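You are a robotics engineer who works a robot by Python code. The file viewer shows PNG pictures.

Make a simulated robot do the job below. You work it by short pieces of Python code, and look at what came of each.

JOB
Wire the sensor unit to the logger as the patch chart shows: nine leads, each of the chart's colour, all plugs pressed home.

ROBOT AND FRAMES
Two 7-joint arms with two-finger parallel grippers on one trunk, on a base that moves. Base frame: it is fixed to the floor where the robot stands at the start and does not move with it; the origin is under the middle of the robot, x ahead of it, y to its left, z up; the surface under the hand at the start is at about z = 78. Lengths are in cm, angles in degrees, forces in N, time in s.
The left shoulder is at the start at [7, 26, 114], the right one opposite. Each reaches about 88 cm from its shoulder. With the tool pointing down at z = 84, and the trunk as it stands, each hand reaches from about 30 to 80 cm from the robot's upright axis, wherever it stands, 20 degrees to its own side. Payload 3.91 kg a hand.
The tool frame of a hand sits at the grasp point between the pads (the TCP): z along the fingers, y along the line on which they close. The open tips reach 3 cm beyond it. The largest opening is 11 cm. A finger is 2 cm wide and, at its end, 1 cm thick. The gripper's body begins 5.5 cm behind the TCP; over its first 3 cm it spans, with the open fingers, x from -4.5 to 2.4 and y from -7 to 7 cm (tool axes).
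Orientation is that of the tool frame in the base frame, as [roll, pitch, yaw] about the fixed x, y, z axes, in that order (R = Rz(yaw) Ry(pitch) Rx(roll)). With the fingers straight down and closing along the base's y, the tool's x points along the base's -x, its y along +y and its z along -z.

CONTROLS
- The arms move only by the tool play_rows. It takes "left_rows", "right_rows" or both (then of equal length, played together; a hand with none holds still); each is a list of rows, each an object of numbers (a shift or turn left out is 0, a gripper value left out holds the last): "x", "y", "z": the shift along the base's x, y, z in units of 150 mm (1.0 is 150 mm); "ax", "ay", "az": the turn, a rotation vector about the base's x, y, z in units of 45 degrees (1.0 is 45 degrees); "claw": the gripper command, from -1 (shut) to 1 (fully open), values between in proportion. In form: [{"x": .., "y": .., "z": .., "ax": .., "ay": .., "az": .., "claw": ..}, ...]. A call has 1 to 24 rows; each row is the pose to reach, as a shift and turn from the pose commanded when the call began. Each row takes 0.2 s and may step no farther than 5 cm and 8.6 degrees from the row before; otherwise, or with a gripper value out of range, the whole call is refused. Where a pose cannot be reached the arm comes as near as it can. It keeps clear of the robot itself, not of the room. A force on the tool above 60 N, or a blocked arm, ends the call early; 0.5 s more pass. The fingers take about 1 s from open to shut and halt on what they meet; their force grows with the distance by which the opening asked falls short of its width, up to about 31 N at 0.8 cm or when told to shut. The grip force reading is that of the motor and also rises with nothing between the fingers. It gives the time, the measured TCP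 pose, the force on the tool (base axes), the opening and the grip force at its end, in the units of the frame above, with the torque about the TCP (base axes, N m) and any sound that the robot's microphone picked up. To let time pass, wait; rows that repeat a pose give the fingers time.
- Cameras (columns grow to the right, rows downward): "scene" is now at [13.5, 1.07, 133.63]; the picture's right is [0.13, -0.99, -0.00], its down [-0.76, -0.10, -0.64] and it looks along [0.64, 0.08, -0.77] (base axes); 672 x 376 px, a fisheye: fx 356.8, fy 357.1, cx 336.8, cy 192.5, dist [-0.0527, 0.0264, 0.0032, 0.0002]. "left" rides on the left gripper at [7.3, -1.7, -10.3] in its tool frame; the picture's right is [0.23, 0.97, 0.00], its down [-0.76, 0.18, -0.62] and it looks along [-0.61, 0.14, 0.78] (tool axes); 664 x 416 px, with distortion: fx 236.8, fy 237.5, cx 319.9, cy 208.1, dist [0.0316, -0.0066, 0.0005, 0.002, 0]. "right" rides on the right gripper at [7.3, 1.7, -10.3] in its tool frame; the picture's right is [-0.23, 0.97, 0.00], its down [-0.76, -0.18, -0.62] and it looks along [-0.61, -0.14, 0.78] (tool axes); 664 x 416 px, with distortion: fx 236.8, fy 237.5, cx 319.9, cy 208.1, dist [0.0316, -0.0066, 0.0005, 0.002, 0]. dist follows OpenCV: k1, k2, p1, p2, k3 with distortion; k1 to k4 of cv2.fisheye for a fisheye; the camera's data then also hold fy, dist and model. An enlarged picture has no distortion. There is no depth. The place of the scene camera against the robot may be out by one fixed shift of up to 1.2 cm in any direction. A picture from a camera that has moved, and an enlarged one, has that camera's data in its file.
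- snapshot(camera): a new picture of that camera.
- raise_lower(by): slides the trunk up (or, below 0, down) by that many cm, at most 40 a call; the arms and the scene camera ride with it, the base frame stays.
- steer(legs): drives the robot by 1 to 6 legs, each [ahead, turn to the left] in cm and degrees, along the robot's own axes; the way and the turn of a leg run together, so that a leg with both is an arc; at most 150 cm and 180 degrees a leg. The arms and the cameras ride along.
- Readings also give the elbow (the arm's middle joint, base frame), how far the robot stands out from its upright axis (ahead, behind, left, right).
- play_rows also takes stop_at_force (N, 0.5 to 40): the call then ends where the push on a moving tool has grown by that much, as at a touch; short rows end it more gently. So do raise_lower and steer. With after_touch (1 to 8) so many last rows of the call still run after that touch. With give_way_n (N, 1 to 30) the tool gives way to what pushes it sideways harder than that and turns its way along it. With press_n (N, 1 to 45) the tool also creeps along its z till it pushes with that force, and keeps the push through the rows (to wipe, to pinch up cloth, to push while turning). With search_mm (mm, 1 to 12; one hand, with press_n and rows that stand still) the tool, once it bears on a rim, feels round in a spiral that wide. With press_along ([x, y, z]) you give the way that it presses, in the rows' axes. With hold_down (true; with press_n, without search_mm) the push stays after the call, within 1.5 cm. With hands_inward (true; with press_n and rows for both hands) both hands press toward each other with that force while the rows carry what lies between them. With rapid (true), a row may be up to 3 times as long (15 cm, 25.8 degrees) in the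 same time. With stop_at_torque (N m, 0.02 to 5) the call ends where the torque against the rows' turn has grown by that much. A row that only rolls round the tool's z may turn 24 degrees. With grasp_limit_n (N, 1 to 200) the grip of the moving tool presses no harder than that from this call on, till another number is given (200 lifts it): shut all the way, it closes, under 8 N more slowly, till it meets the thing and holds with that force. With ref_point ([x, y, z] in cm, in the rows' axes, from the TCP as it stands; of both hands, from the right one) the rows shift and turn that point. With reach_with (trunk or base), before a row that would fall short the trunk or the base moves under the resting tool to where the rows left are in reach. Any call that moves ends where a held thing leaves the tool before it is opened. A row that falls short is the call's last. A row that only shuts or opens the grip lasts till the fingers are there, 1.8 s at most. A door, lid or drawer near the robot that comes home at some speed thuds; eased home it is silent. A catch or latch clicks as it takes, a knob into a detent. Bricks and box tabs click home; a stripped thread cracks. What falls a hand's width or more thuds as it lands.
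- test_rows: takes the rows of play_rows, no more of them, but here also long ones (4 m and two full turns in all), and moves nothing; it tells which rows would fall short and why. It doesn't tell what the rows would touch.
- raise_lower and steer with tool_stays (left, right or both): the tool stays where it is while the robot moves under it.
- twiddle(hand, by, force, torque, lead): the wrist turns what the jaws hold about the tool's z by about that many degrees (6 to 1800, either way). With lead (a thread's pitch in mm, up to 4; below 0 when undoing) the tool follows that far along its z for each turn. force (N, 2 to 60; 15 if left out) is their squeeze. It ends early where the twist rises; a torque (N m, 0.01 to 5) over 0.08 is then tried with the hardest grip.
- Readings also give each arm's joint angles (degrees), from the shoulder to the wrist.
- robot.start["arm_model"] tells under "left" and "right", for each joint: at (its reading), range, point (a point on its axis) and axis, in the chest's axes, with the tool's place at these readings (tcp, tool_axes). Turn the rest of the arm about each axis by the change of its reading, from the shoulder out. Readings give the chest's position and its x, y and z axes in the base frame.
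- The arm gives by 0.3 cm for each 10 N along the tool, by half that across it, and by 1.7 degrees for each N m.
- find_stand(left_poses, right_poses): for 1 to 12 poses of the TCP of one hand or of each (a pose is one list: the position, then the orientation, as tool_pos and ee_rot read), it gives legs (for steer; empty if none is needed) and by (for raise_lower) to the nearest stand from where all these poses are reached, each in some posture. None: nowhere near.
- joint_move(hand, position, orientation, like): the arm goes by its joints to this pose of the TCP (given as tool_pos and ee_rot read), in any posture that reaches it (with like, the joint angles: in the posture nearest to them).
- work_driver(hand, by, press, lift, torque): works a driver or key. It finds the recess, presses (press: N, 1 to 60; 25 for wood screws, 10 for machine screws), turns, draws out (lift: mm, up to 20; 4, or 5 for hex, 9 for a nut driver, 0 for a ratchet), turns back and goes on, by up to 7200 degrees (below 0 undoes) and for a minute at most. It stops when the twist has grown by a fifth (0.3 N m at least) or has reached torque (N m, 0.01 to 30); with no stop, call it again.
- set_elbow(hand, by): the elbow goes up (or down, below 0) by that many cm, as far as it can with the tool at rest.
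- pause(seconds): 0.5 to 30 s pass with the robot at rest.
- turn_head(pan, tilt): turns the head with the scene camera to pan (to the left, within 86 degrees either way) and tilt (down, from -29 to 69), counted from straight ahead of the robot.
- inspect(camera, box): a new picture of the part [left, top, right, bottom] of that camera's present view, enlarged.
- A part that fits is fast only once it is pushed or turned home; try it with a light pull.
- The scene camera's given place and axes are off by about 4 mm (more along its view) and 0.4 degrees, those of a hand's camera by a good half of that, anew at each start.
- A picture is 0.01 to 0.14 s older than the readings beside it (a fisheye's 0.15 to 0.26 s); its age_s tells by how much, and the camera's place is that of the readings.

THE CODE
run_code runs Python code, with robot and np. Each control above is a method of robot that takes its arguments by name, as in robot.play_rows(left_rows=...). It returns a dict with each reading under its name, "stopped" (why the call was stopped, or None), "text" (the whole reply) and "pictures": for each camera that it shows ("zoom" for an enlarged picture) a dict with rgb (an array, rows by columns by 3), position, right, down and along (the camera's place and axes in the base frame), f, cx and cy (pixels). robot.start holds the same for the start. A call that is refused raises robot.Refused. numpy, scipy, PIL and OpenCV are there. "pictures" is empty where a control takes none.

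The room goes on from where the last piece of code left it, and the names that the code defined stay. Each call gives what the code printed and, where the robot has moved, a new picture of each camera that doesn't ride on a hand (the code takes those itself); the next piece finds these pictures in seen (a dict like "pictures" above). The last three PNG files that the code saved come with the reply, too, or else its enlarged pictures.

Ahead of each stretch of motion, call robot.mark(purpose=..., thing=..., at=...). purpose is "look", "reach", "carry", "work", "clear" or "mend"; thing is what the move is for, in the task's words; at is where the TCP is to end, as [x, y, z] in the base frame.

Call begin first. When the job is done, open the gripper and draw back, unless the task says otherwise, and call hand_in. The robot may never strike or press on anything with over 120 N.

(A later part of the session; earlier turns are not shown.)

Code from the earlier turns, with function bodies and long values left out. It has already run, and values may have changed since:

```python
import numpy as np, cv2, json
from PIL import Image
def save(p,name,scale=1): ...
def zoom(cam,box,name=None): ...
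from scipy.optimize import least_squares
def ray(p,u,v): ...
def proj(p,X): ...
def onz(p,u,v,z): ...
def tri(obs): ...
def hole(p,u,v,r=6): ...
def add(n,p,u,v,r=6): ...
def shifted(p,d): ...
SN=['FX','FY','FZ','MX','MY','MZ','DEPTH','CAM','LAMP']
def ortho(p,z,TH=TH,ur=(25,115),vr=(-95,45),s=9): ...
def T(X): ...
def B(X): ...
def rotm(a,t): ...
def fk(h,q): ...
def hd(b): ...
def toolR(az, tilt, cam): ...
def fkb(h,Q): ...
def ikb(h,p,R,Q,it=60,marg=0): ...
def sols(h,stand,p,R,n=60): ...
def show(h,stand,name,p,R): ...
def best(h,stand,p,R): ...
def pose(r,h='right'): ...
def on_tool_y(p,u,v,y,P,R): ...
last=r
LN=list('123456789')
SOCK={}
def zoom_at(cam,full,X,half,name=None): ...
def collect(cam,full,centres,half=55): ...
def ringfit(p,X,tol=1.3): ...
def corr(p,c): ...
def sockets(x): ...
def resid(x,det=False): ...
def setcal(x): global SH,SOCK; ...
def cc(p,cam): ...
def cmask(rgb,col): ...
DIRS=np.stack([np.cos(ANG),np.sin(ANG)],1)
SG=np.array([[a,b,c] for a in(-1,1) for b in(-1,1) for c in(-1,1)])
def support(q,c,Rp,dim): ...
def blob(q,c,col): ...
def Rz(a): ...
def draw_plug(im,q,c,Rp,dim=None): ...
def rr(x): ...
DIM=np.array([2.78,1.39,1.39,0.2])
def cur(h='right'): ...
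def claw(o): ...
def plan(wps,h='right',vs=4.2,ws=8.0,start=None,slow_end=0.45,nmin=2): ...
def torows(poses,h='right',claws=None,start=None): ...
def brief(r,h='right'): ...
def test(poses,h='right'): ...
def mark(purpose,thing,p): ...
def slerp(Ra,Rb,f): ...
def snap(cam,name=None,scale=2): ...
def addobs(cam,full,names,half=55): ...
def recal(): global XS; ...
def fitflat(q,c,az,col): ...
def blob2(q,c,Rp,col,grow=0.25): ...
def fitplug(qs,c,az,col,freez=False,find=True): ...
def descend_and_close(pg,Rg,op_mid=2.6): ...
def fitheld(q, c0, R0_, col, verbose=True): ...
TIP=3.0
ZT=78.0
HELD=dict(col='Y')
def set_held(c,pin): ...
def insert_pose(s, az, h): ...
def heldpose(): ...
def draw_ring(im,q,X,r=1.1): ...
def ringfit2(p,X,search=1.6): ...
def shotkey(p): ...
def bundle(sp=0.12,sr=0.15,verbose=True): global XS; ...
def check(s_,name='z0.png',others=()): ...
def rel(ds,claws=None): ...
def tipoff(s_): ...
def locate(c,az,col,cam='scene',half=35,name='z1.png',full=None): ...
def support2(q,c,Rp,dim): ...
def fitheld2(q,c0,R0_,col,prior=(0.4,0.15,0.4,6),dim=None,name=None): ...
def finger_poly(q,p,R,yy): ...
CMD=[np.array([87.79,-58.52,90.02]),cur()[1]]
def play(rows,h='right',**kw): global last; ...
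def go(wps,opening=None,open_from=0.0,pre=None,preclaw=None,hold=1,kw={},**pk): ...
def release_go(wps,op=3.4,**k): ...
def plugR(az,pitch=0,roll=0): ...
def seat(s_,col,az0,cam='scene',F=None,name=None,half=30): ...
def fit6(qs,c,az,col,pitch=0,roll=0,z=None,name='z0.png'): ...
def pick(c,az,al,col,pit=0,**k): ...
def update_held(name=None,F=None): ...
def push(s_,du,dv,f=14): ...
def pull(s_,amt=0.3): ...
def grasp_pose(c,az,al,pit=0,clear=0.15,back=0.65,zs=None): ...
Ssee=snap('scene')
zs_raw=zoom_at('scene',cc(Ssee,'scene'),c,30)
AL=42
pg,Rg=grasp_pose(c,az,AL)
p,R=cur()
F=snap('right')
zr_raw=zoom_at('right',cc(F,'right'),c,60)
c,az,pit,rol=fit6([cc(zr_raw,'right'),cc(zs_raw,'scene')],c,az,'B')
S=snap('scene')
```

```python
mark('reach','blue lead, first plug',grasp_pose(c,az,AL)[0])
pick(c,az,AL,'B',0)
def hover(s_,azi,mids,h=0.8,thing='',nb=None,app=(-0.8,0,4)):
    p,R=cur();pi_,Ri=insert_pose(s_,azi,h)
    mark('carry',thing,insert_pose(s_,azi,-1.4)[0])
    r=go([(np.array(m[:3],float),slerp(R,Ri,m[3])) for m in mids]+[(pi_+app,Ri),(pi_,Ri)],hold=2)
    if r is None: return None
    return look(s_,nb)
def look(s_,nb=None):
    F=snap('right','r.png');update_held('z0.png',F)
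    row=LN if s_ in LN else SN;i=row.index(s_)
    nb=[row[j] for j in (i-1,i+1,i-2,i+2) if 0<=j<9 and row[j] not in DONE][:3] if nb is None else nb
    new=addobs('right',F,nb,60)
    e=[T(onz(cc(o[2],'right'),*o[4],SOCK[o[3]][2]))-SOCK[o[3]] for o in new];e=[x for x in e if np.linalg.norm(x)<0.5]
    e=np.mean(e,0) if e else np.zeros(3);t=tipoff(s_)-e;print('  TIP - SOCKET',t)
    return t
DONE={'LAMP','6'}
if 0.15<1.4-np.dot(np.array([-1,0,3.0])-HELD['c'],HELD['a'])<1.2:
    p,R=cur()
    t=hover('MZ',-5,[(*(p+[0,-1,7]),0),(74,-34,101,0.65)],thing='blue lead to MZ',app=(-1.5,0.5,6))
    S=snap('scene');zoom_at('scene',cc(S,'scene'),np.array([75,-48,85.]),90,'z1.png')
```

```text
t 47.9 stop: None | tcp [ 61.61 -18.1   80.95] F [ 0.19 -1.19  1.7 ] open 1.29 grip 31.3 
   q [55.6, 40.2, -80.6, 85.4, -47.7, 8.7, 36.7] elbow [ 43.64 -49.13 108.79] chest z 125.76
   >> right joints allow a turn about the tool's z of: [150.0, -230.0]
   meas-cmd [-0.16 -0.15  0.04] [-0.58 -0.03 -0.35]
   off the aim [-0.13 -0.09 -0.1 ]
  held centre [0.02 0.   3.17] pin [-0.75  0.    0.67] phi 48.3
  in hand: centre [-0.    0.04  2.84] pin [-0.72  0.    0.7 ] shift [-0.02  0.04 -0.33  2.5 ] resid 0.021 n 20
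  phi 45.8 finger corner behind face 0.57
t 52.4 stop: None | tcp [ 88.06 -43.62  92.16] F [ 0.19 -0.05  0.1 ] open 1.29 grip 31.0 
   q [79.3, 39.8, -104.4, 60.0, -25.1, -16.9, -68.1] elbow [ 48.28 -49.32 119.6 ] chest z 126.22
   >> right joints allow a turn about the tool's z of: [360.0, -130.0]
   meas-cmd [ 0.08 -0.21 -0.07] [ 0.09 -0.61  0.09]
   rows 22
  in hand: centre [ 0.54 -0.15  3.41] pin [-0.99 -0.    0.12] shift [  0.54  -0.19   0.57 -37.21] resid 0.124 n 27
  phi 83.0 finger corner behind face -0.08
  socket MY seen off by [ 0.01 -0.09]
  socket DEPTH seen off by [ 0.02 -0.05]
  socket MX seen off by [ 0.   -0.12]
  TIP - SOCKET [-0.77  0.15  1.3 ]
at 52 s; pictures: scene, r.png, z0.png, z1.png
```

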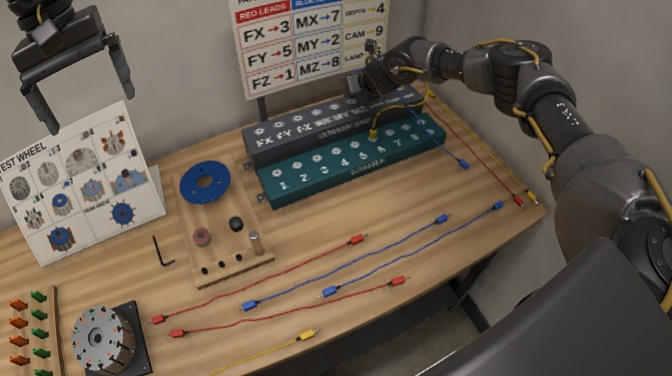

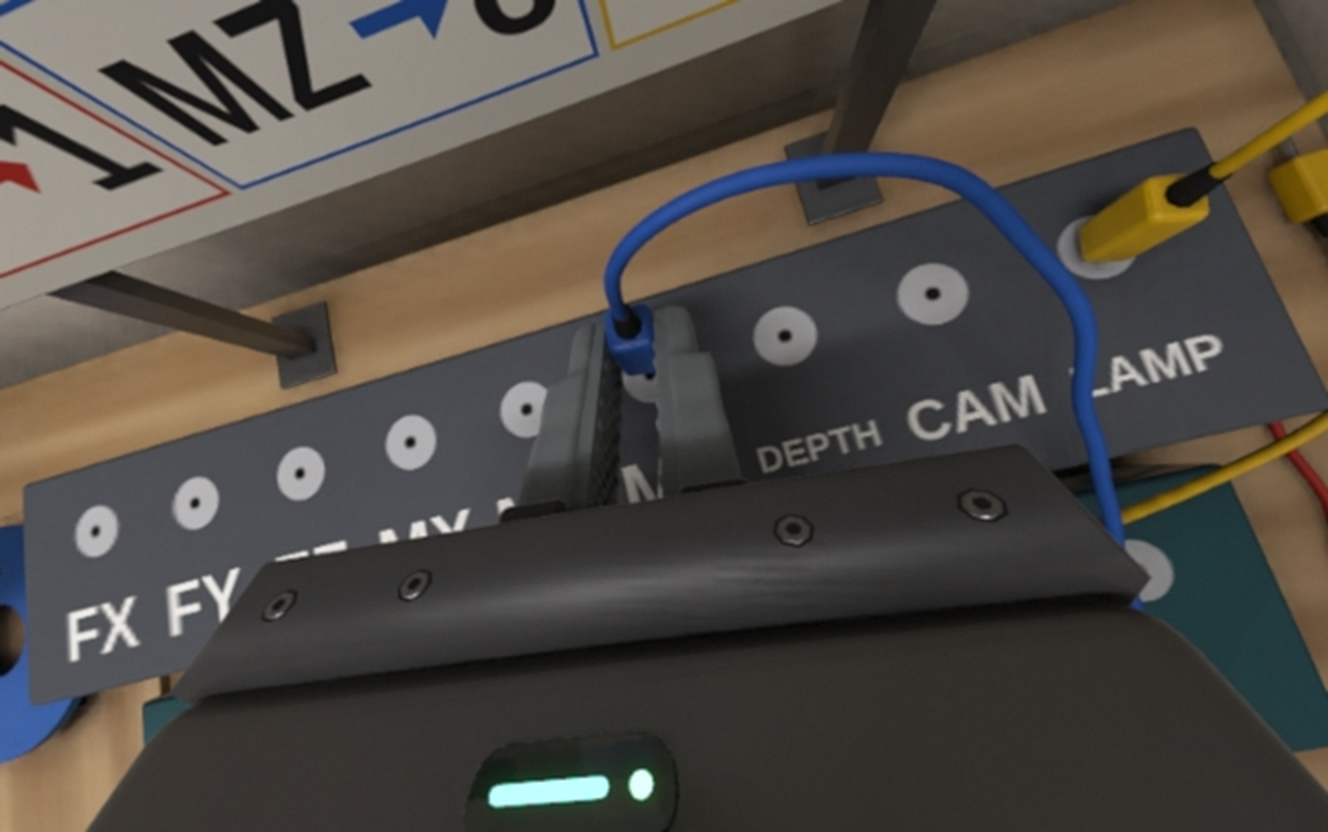

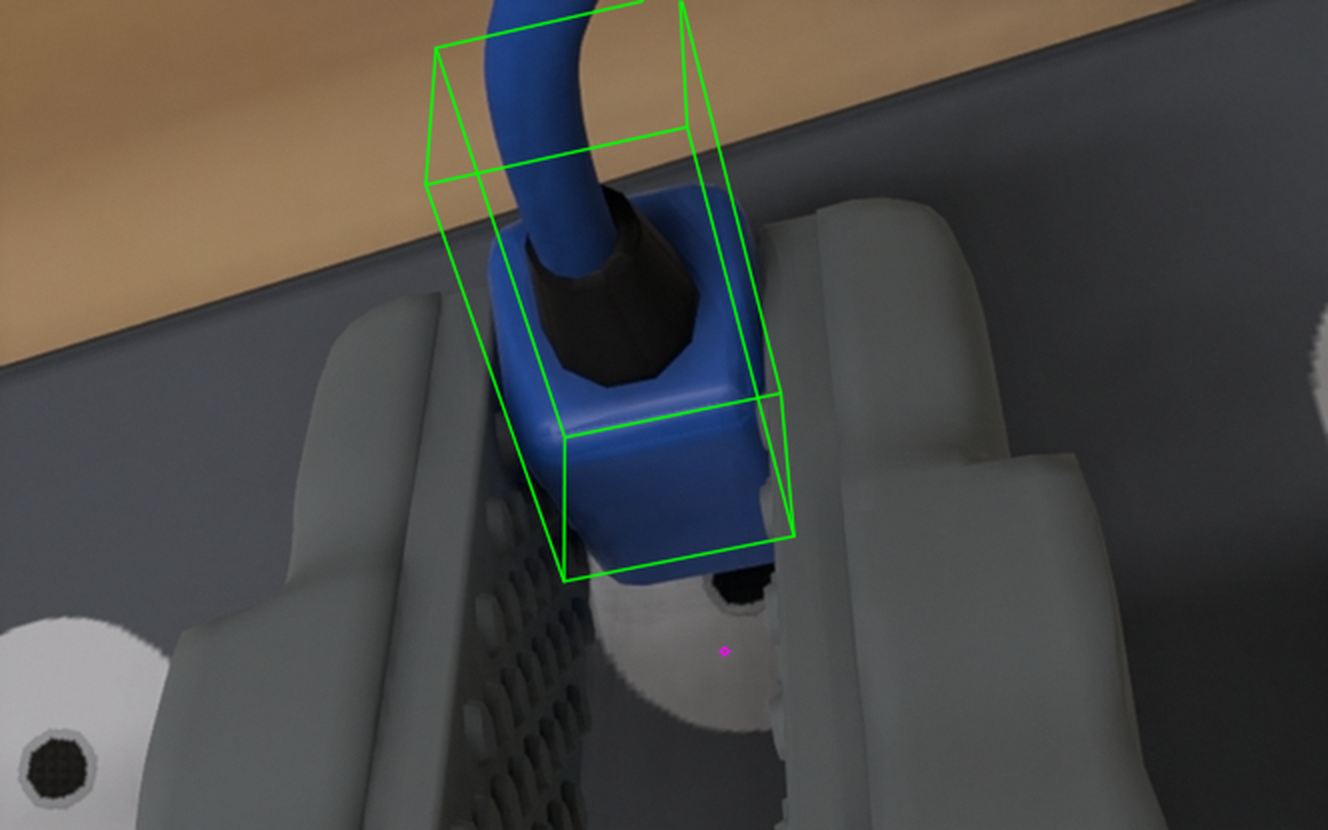

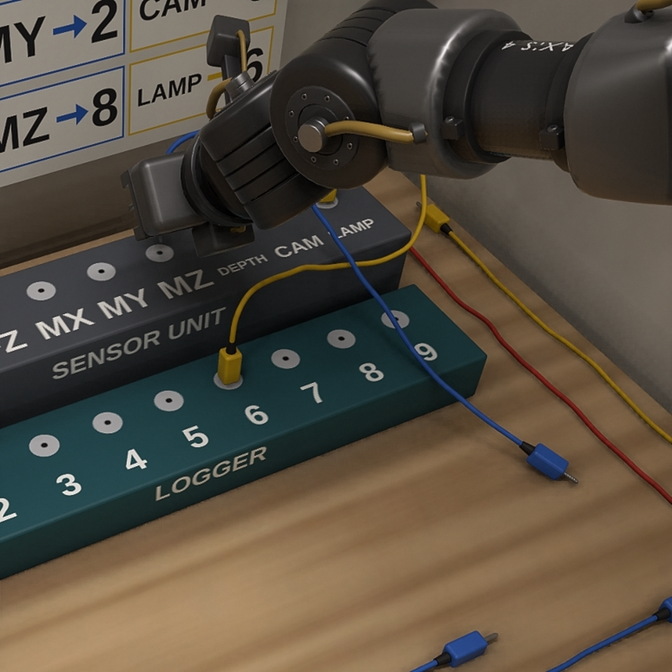

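```python
def blob2(q,c,Rp,col,grow=0.25):
    sc=q['f']/np.dot(B(c)-q['position'],q['along'])
    m=cmask(q['rgb'],col);m=cv2.morphologyEx(m,cv2.MORPH_OPEN,np.ones((3,3),np.uint8))
    uv=proj(q,B(c+(SG*(DIM[:3]/2+grow))@Rp.T));hm=np.zeros_like(m);cv2.fillConvexPoly(hm,cv2.convexHull(np.int32(uv)),1)
    view=T(q['position'])-c;view/=np.linalg.norm(view)
    if np.dot(view,-Rp[:,0])>0.75:   # seen from behind: cut the cord out
        a=proj(q,B(np.array([c-Rp[:,0]*2.2,c-Rp[:,0]*5])));cv2.line(hm,tuple(np.int32(a[0])),tuple(np.int32(a[1])),0,int(sc*0.85))
    n,lab,st,ce=cv2.connectedComponentsWithStats(m&hm)
    if n<2: return None
    i=1+np.argmax(st[1:,4]);pts=np.argwhere(lab==i)[:,::-1].astype(float)
    return (pts@DIRS.T).max(0)+0.4,ce[i],sc
HELD['c']=np.array([0.0,0,3.1]);HELD['a']=np.array([-np.sin(np.radians(48)),0,np.cos(np.radians(48))])
t=look('MZ')
```

```text
in hand: centre [0.11 0.04 2.94] pin [-0.74 -0.    0.67] shift [ 0.11  0.04 -0.16  0.15] resid 0.012 n 26
  phi 47.8 finger corner behind face 0.53
  socket MY seen off by [ 0.01 -0.09]
  socket DEPTH seen off by [ 0.02 -0.05]
  socket MX seen off by [ 0.   -0.12]
  TIP - SOCKET [ 0.16 -0.12  0.76]
at 52 s; pictures: r.png, z0.png
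```

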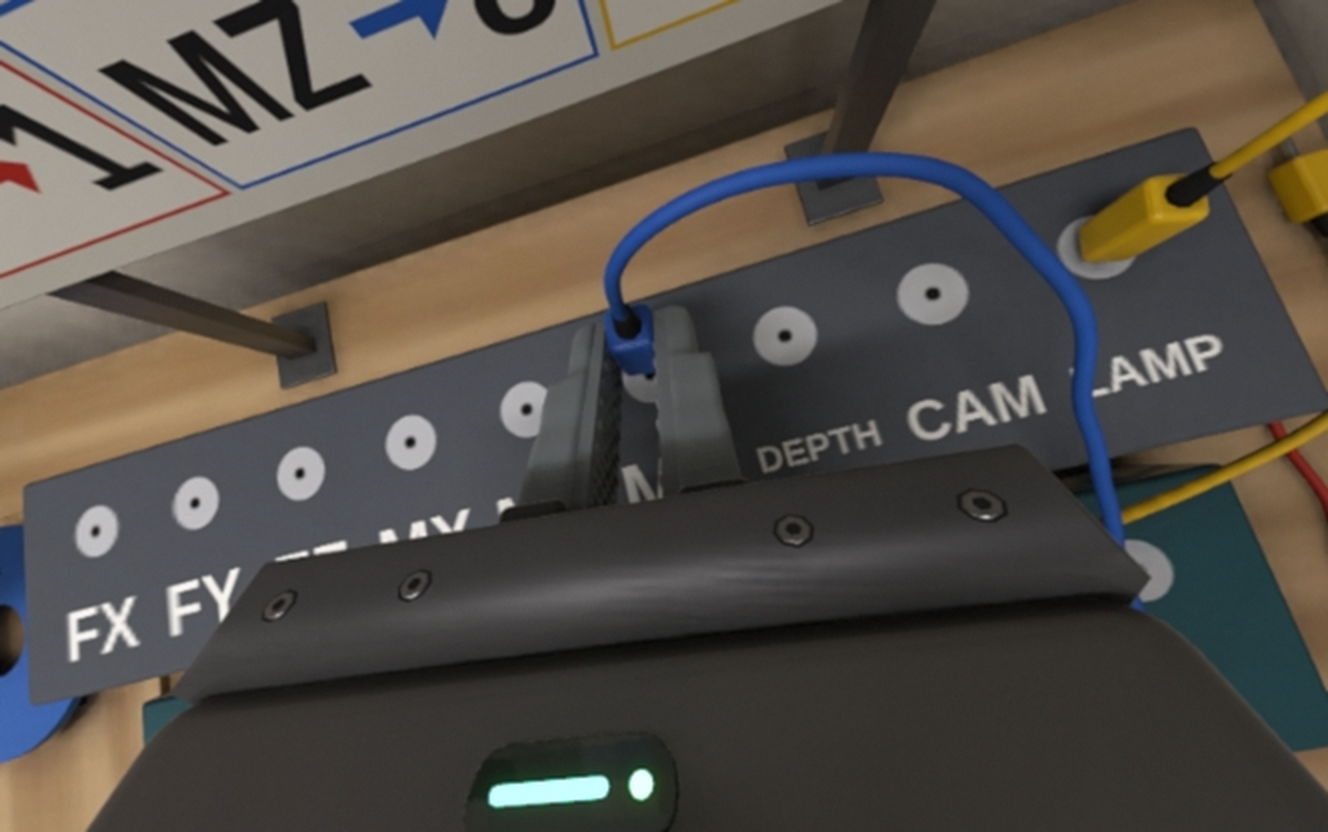

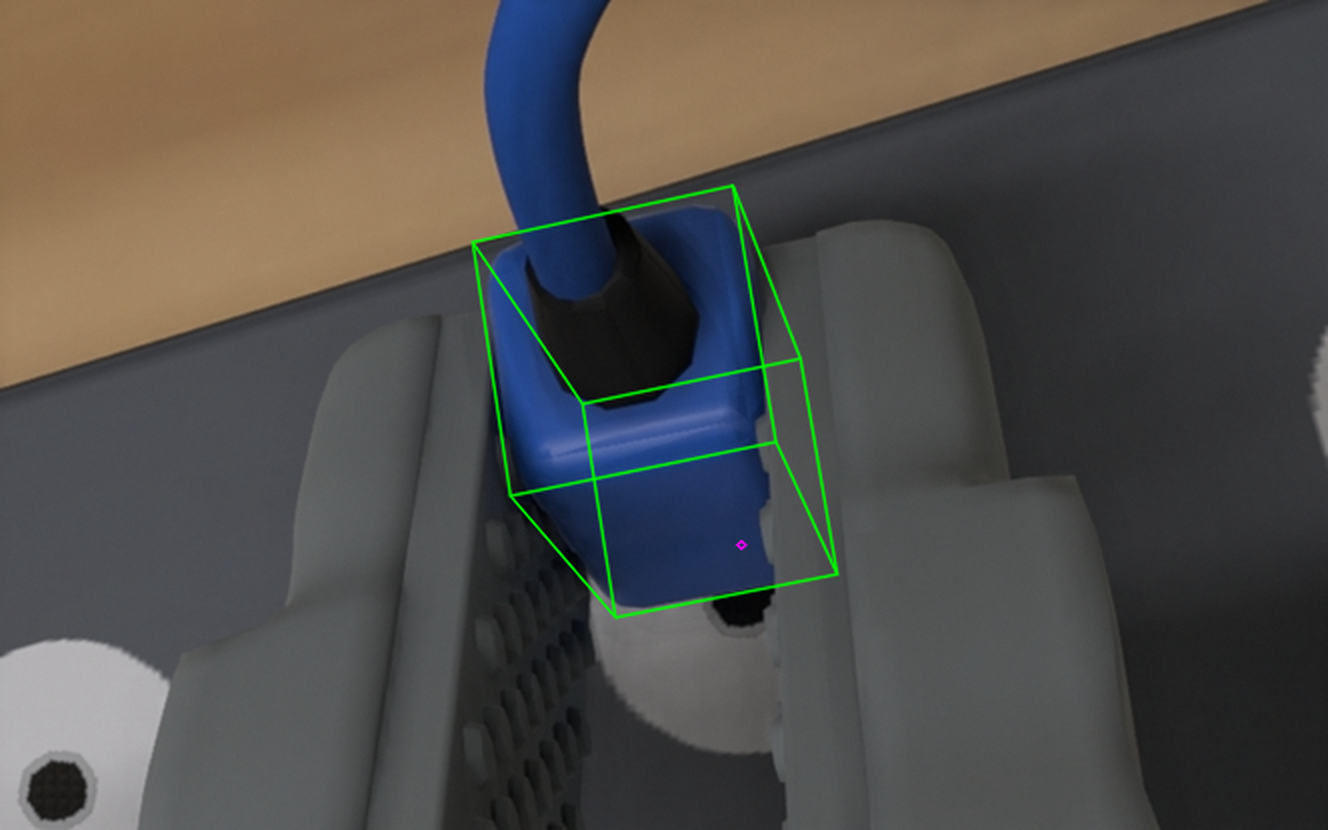

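```python
def plug_in(s_,t,bias=0.08):
    zdir=cur()[1][:,2].copy();zdir[2]=0;zdir/=np.linalg.norm(zdir)
    d=-t+bias*zdir;r=push(s_,d[0],d[1])
    ok='snap' in r['text'] and tipoff(s_)[2]<-1.0
    if ok: pull(s_,0.22);DONE.add(s_)
    else: print('NOT HOME')
    return ok
plug_in('MZ',t)
S=snap('scene');c=T(onz(cc(S,'scene'),465,165,78.7));zs_raw=zoom_at('scene',cc(S,'scene'),c,30)
c,az,pit,rol=fit6([cc(zs_raw,'scene')],c,-140,'B',pitch=10,name='z1.png')
```

```text
t 55.0 stop: None | tcp [ 87.94 -43.42  89.74] F [ 0.69 -2.78 11.5 ] open 1.28 grip 31.1 
   q [76.2, 38.5, -104.7, 57.6, -21.1, -17.3, -69.0] elbow [ 48.35 -48.15 117.81] chest z 126.23
   >> right joints allow a turn about the tool's z of: [360.0, -130.0]
   >> heard: snap
   meas-cmd [ 0.04 -0.12  0.66] [-0.21 -1.59 -0.02]
  tip-socket [ 0.13 -0.03 -1.62]
t 55.7 stop: None | tcp [ 87.97 -43.42  89.77] F [ 4.57 -4.15 -1.1 ] open 1.28 grip 31.1 
   q [76.6, 38.8, -104.5, 58.3, -22.0, -17.5, -68.9] elbow [ 48.43 -48.77 118.24] chest z 126.24
   >> right joints allow a turn about the tool's z of: [360.0, -130.0]
   meas-cmd [ 0.07 -0.12 -0.19] [-0.3  -1.08 -0.07]
  pull 1.1 N, plug rose 0.01
  plug [ 62.83 -62.93  78.99] az,pitch,roll [-152.14   12.51  -22.88] lowest 77.90 resid 0.018 []
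at 56 s; pictures: scene, z1.png
```

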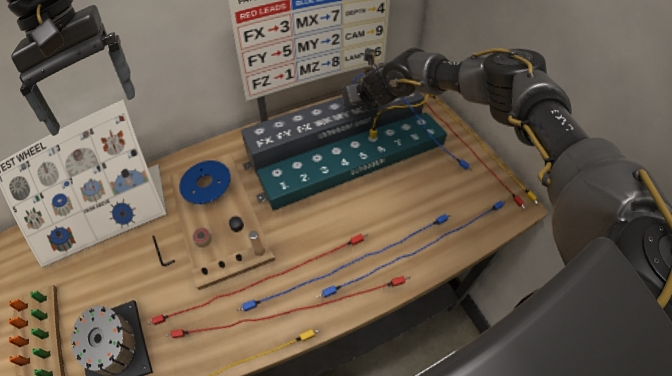

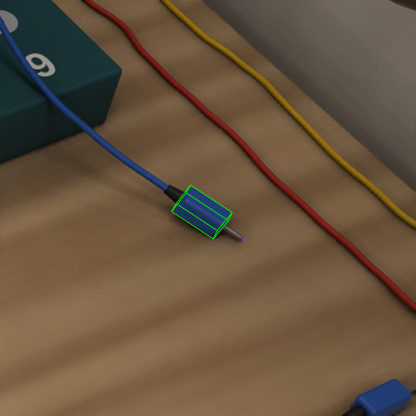

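```python
def chain(ws): return robot.test_rows(right_rows=torows(ws,start=CMD))['text']
p,R=cur()
for al in (8,15,22):
    pg,Rg=grasp_pose(c,az,al,pit)
    w=[(p-4*R[:,2]+[0,0,1],R),(np.array([72,-54,99]),slerp(R,Rg,0.5)),(pg+[0,0,4.5],Rg),(pg,Rg)]
    print(al,chain(w))
    R8=toolR(5,90-al-pit,1);print('   ',chain(w+[(pg+[0,0,7],Rg),(SOCK['8']+[-3,0,7],R8),(SOCK['8']+[-3,0,2],R8)]))
```

```text
8 every row is in reach
    every row is in reach
15 every row is in reach
    every row is in reach
22 right hand would fall short: row 3, 4 (row 3: joint 3 at its end (1 is at the shoulder); short by 2.3 cm and 5.0 degrees; another posture of the arm reaches the last pose; with reach_with the robot looks for a place from which the rows are in reach)
    right hand would fall short: row 3, 4, 5 (row 3: joint 3 at its end (1 is at the shoulder); short by 2.3 cm and 5.0 degrees; another posture of the arm reaches the last pose; with reach_with the robot looks for a place from which the rows are in reach)
at 56 s; pictures: scene
```

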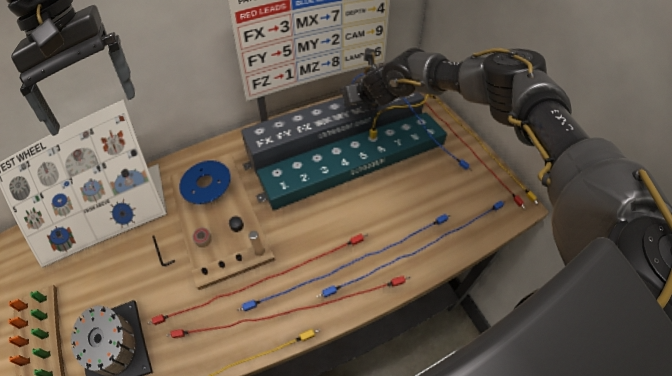

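```python
AL=12;pg,Rg=grasp_pose(c,az,AL,pit);p,R=cur()
mark('reach','blue lead, second plug',pg)
release_go([(p-4*R[:,2]+[0,0,1],R),(np.array([70,-52,98]),slerp(R,Rg,0.55)),(pg+[0,0,4.5],Rg)],opening=3.8,open_from=0.5)
F=snap('right','r.png');zr_raw=zoom_at('right',cc(F,'right'),c,60)
S=snap('scene');zs_raw=zoom_at('scene',cc(S,'scene'),c,30)
c,az,pit,rol=fit6([cc(zr_raw,'right'),cc(zs_raw,'scene')],c,az,'B',pit,rol)
zoom_at('scene',cc(S,'scene'),np.array([80,-50,88.]),75,'z1.png');
```

```text
t 59.3 stop: None | tcp [ 63.45 -62.44  85.77] F [-0.4   1.56 -0.4 ] open 3.76 grip 0.1 
   q [82.1, 40.0, -129.2, 33.8, -68.5, 26.9, -117.5] elbow [ 47.82 -49.56 120.29] chest z 126.3
   >> right joints allow a turn about the tool's z of: [310.0, -70.0]
   meas-cmd [-0.19  0.06 -0.02] [ 0.71 -0.3  -0.21]
   rows 15
  plug [ 62.5  -63.03  78.84] az,pitch,roll [-147.89   19.01    0.  ] lowest 77.79 resid 0.010 [-0.16 -0.25]
at 59 s; pictures: scene, r.png, z0.png, z1.png
```

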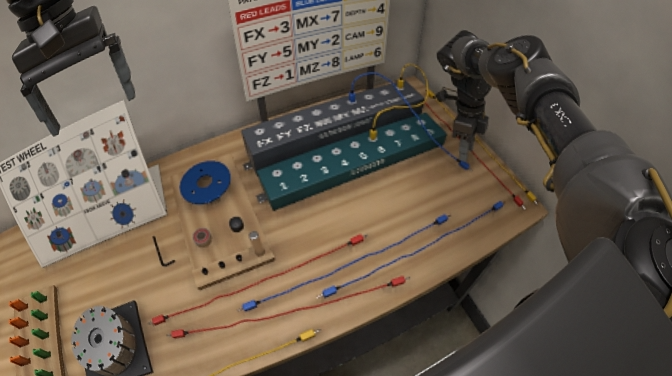

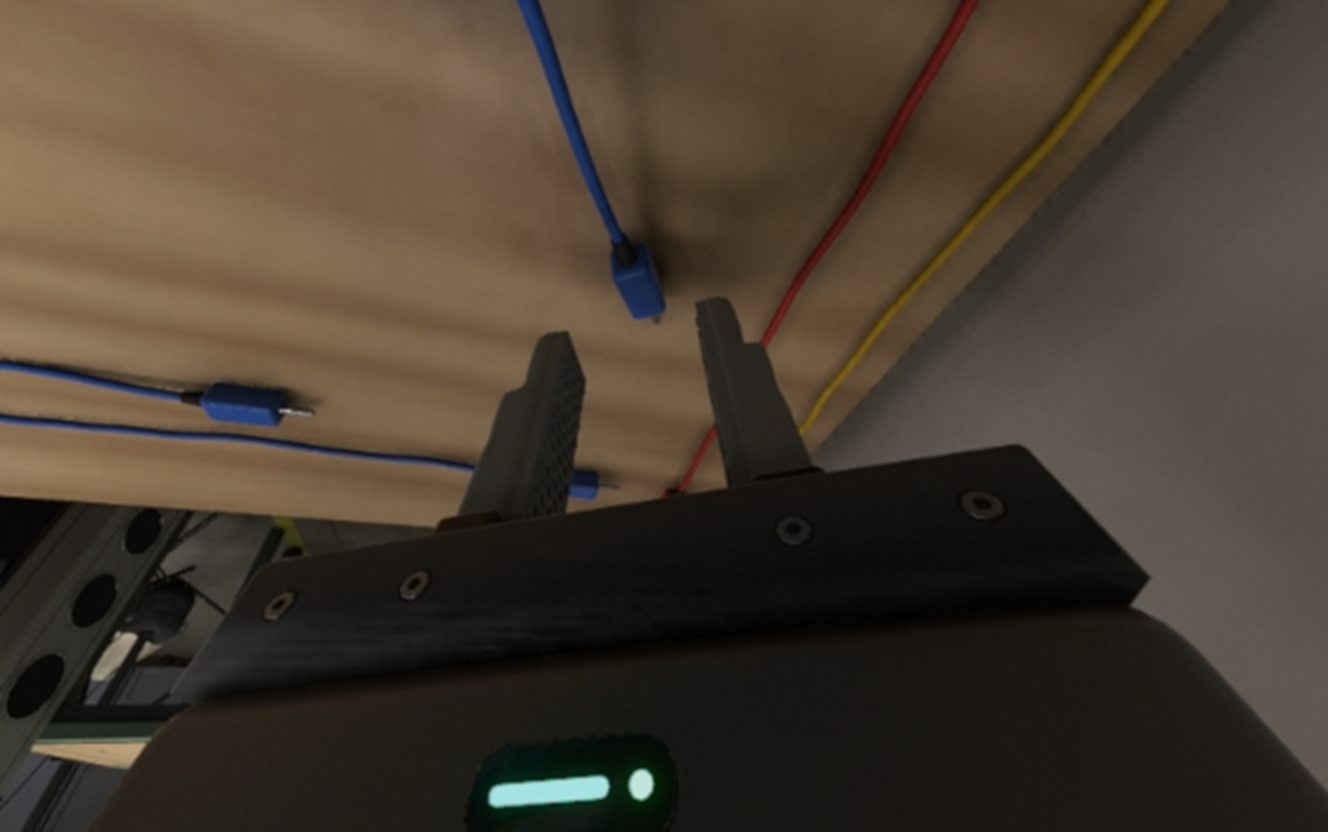

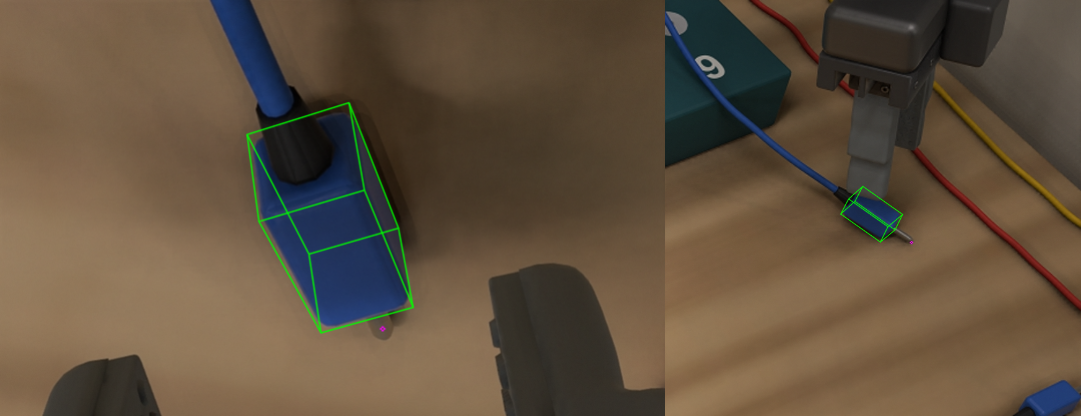

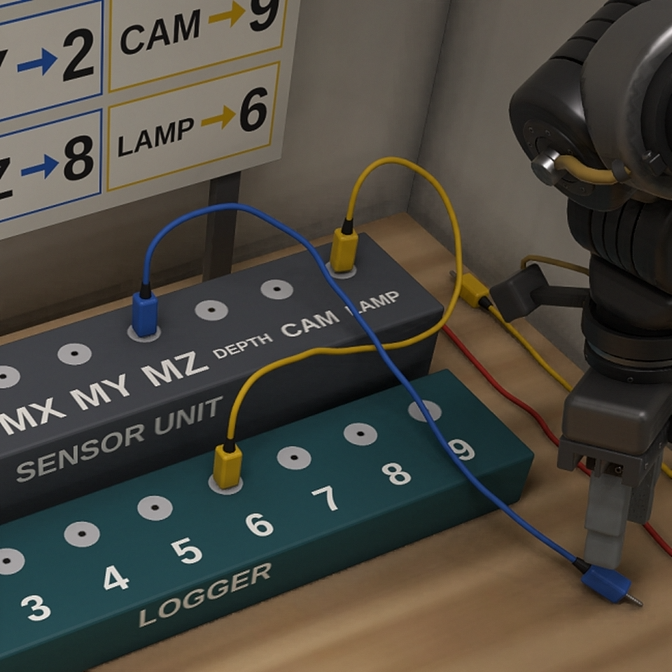

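```python
mark('reach','blue lead, second plug',grasp_pose(c,az,AL,pit)[0])
pick(c,az,AL,'B',pit)
def grip_ok(): 
    b=1.4-np.dot(np.array([-1,0,3.0])-HELD['c'],HELD['a']);return 0.15<b<1.2 and 1.15<last['right_opening']<1.4
if grip_ok():
    p,R=cur()
    t=hover('8',0,[(*(p+[1,1,5]),0.1),(69,-57,91,0.75)],thing='blue lead to logger 8',app=(-1.2,0,2.5))
    S=snap('scene');zoom_at('scene',cc(S,'scene'),np.array([80,-50,88.]),75,'z1.png')
```

```text
t 61.3 stop: None | tcp [ 63.32 -62.72  81.31] F [-0.24  0.27  0.9 ] open 1.3 grip 30.6 
   q [75.5, 35.6, -134.4, 26.0, -61.8, 32.5, -118.9] elbow [ 48.45 -47.24 116.45] chest z 126.3
   >> right joints allow a turn about the tool's z of: [300.0, -60.0]
   meas-cmd [-0.08 -0.14  0.  ] [ 0.31 -0.1  -0.38]
   off the aim [ 0.05 -0.18  0.02]
  held centre [-0.31  0.    2.59] pin [-0.86  0.    0.52] phi 58.8
  in hand: centre [-0.21  0.08  2.66] pin [-0.87  0.    0.49] shift [ 0.1   0.08  0.07 -2.02] resid 0.008 n 18
  phi 60.8 finger corner behind face 0.55
t 64.5 stop: None | tcp [ 75.79 -53.79  87.81] F [ 0.11 -0.34  0.4 ] open 1.26 grip 30.9 
   q [59.0, 62.6, -99.6, 78.5, 11.4, -16.4, -88.5] elbow [ 34.63 -59.46 115.6 ] chest z 126.3
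   >> right joints allow a turn about the tool's z of: [360.0, -100.0]
   meas-cmd [-0.48  0.11  0.06] [ 0.   -0.59  0.15]
   rows 15
  in hand: centre [-0.75 -0.    3.11] pin [-0.98 -0.   -0.18] shift [ -0.53  -0.08   0.44 -39.73] resid 0.021 n 18
  phi 100.5 finger corner behind face 1.13
  socket 7 seen off by [ 0.   -0.02]
  socket 9 seen off by [ 0.02 -0.05]
  TIP - SOCKET [-2.11  0.23  0.83]
at 65 s; pictures: scene, r.png, z0.png, z1.png
```

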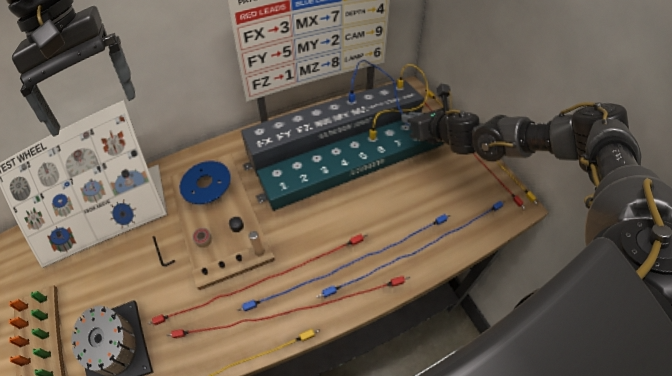

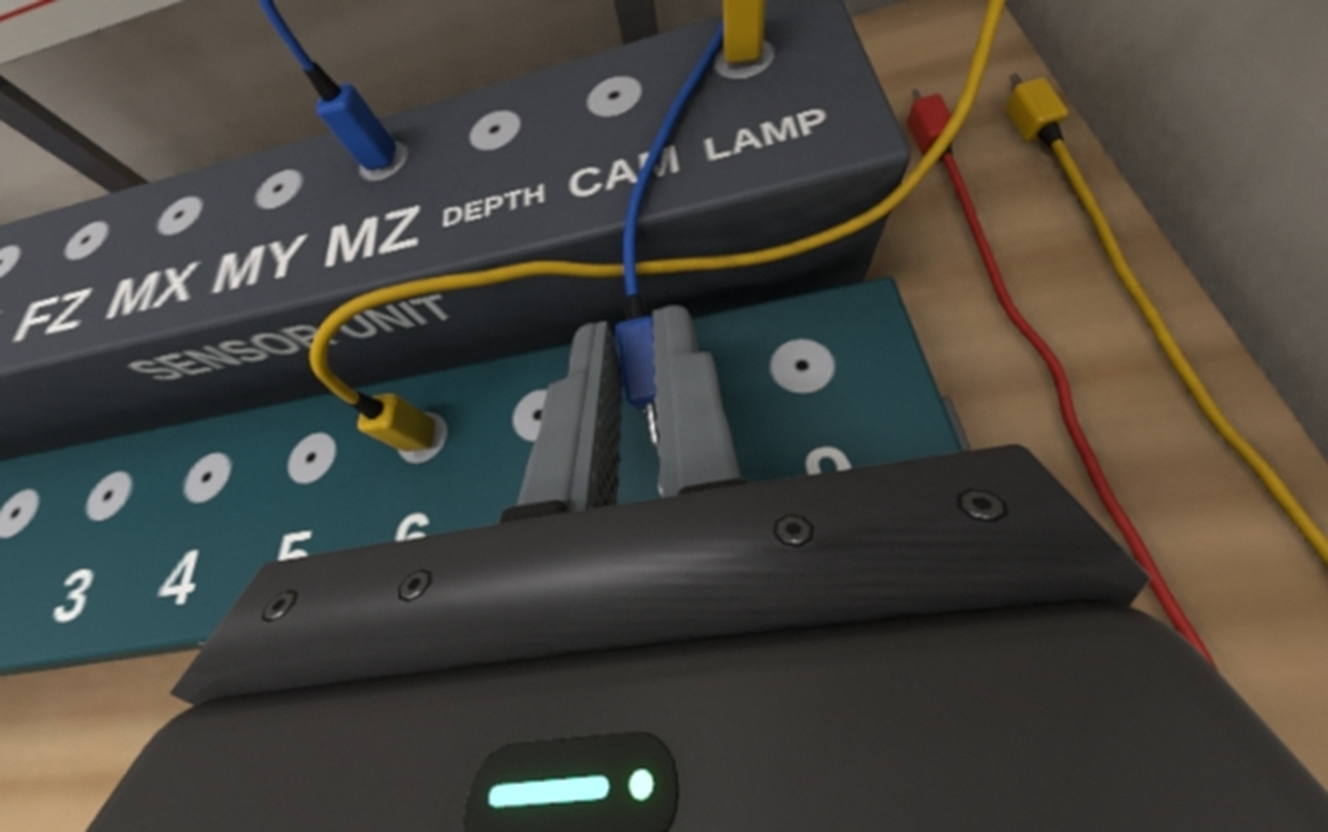

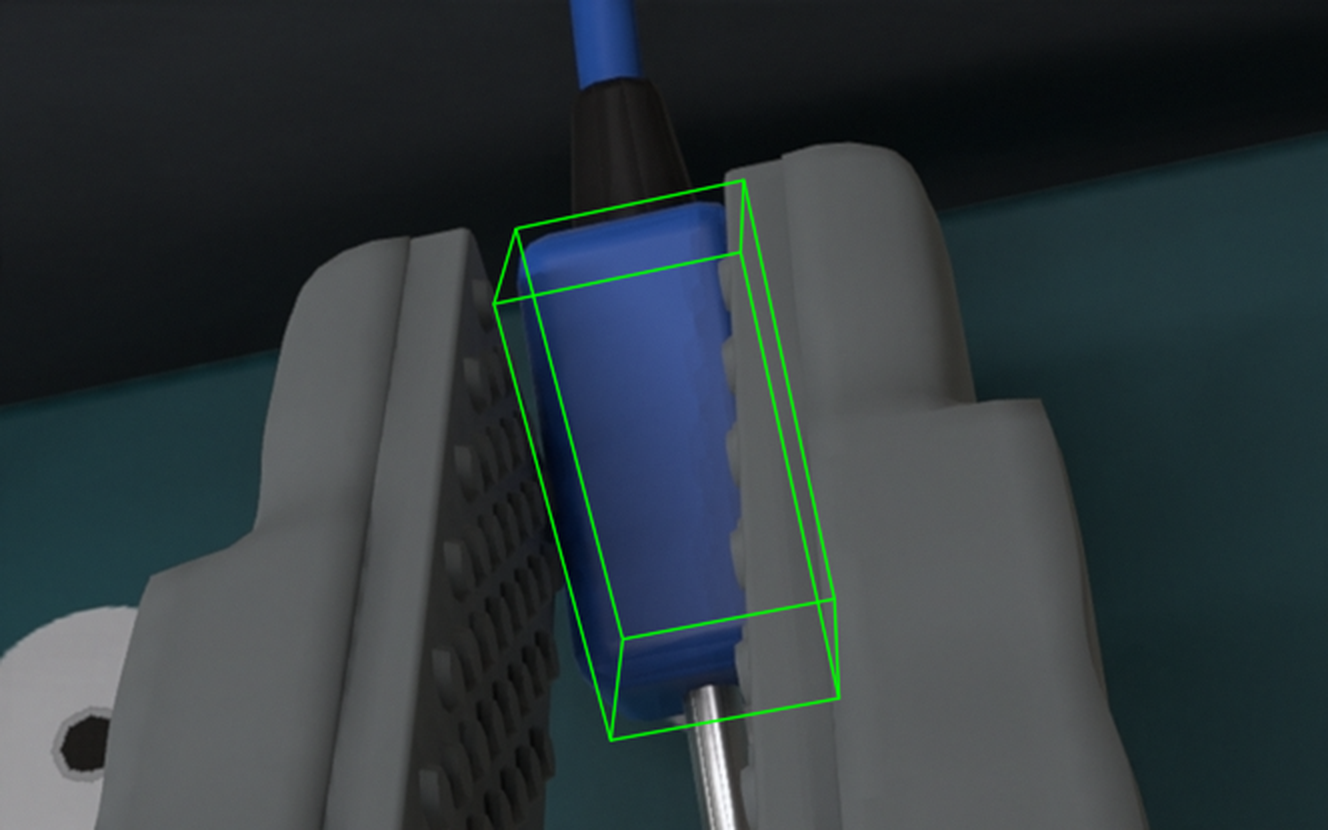

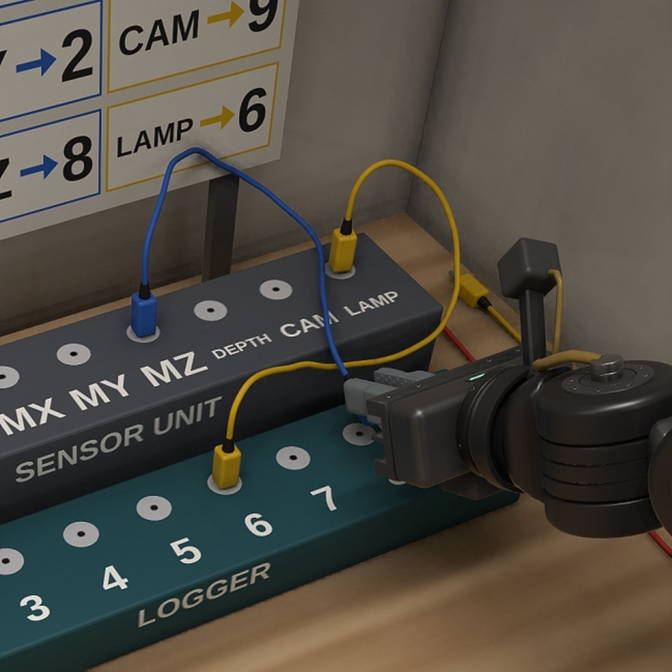

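```python
a_old=np.array([-0.87,0,0.49]);c_old=np.array([-0.21,0.08,2.66]);Hc,Ha=HELD['c'].copy(),HELD['a'].copy()
HELD['c'],HELD['a']=c_old,a_old/np.linalg.norm(a_old);pi_,Ri=insert_pose('8',0,0.8);HELD['c'],HELD['a']=Hc,Ha
ps=plan([(p+[1,1,5],slerp(R,Ri,.1)),(np.array([69,-57,91.]),slerp(R,Ri,.75)),(pi_+[-1.2,0,2.5],Ri),(pi_,Ri)],start=(p,R))
for pp,RR in ps: print(pp,'tip',pp+RR@(c_old+2.8*a_old))
print(last['text'])
F=snap('right');c1,Rp=heldpose();q=cc(zoom_at('right',cc(F,'right'),c1+Rp[:,0],80),'right');zq=q
Image.fromarray(draw_plug(q['rgb'].copy(),q,c1,Rp)).resize((1328,830),Image.LANCZOS).save('z0.png')
S=snap('scene');zs=cc(zoom_at('scene',cc(S,'scene'),c1,20),'scene');Image.fromarray(draw_plug(zs['rgb'].copy(),zs,c1,Rp)).save('z1.png')
```

```text
[ 63.67 -62.37  83.39] tip [ 60.91 -64.18  79.87]
[ 64.44 -61.6   86.54] tip [ 61.98 -63.2   82.71]
[ 65.13 -60.87  87.87] tip [ 63.06 -62.23  83.73]
[ 65.68 -60.23  88.91] tip [ 64.06 -61.36  84.51]
[ 66.2  -59.62  89.71] tip [ 65.06 -60.55  85.11]
[ 66.76 -59.01  90.3 ] tip [ 66.12 -59.74  85.58]
[ 67.41 -58.36  90.72] tip [ 67.3  -58.91  85.92]
[ 68.23 -57.63  90.95] tip [ 68.66 -58.03  86.16]
[ 69.32 -56.76  91.  ] tip [ 70.29 -57.03  86.28]
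[ 70.98 -55.64  90.9 ] tip [ 72.48 -55.81  86.32]
[ 73.25 -54.41  90.65] tip [ 75.26 -54.51  86.27]
[ 75.68 -53.9   89.39] tip [ 77.89 -53.98  85.11]
[ 76.28 -53.9   87.75] tip [ 78.49 -53.98  83.47]
clock: 64.5
left_tool_pos: [60.97, 25.78, 125.14]
left_ee_rot: [180.0, 0.0, -164.3]
left_contact_force: [0.1, -0.3, -1.3]
left_mean force: [-0.32, -0.13, 0.1]
left_ft_torque: [0.01, -0.02, 0.0]
left_opening: 11.02
left_finger_force: 0.1
left_joint angles: [129.9, 5.3, -113.5, 75.9, -83.1, 42.9, 154.8]
left_elbow: [38.51, 37.17, 149.97]
right_tool_pos: [87.27, -31.96, 87.81]
right_ee_rot: [-180.0, -61.4, 15.4]
right_contact_force: [0.2, -0.3, 0.4]
right_mean force: [0.27, 0.0, 0.2]
right_ft_torque: [-0.04, -0.06, -0.05]
right_opening: 1.26
right_finger_force: 30.9
right_joint angles: [59.0, 62.6, -99.6, 78.5, 11.4, -16.4, -88.5]
right_elbow: [49.05, -48.26, 115.6]
right joints allow a turn about the tool's z of: [360.0, -100.0]
trunk travel left (down, up): [-77.0, 17.0]
robot x, y, heading: [10.42, 1.5, 15.7]
stands out: [68.0, 28.4, 34.4, 65.0]
chest position: [10.41, 1.41, 126.3]
chest axes: [[0.9626, 0.2711, 0.0001], [-0.2711, 0.9626, 0.0002], [-0.0001, -0.0002, 1.0]]
head pan, tilt: [-27.0, 52.0]
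at 65 s; pictures: z0.png, z1.png
```

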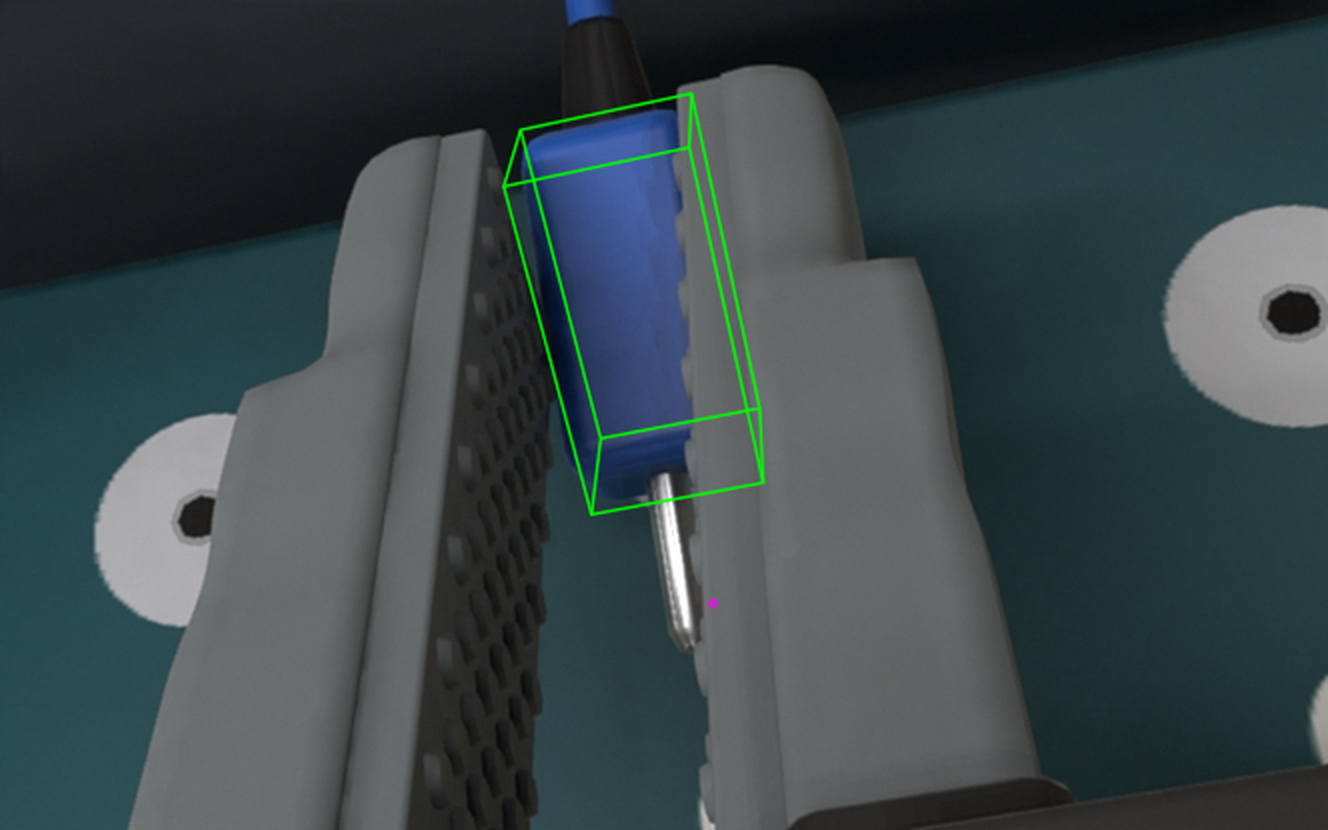

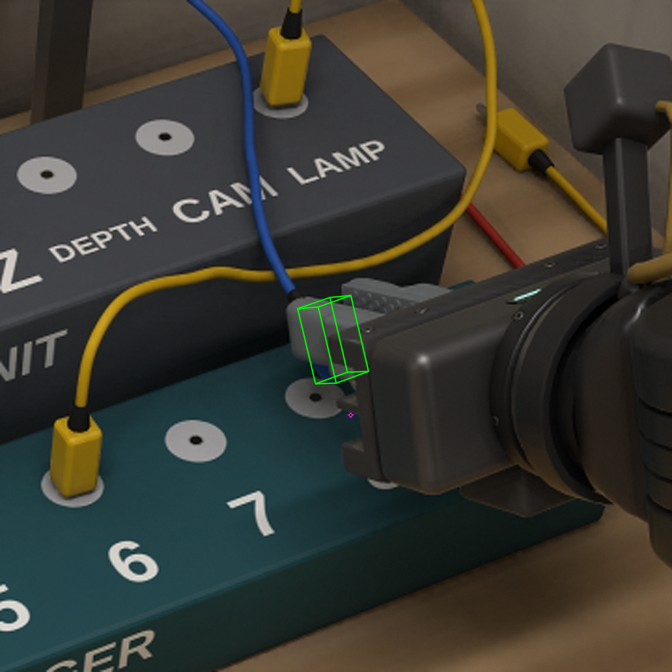

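```python
p,R=cur();q=zq
def plh(x): 
    a=R@np.array([-np.sin(np.radians(x[3])),0,np.cos(np.radians(x[3]))]);y=R[:,1]
    return p+R@x[:3],np.stack([a,y,np.cross(a,y)],1)
pts={2.72:(686/2,646/2),1.4:(661/2,476/2),-2.4:(589/2,18/2)}
x=np.array([-0.5,0.05,2.8,112])
for it in range(2):
    b=blob2(q,*plh(x),'B',0.4);poly=finger_poly(q,p,R,0.55);_,sp=support2(q,*plh(x),DIM)
    ok=np.array([cv2.pointPolygonTest(poly,(float(a),float(b_)),True)<-1 for a,b_ in sp])
    def f(x):
        c_,Rp_=plh(x)
        return np.r_[np.concatenate([(proj(q,B(c_+k*Rp_[:,0]))[0]-uv)/b[2]/0.03 for k,uv in pts.items()]),((support(q,c_,Rp_,DIM)-b[0])/b[2]/0.05)[ok],(x[1]-0.05)/0.05]
    s=least_squares(f,x,loss='soft_l1');x=s.x
print(x,s.fun[:6])
Image.fromarray(draw_plug(q['rgb'].copy(),q,*plh(x))).resize((1328,830),Image.LANCZOS).save('z0.png')
c_,Rp_=plh(x);print('tip',c_+2.8*Rp_[:,0],'axis',Rp_[:,0])
zoom_at('scene',cc(S,'scene'),np.array([90,-50,94.]),35,'z1.png')
zoom('right',[100,0,430,200],'z2.png');
```

```text
[ -0.75  -0.03   3.09 137.22] [ 1.71 -0.19  1.14  0.64  0.55  1.31]
tip [ 75.43 -53.76  84.99] axis [-0.97 -0.   -0.25]
at 65 s; pictures: z0.png, z1.png, z2.png
```

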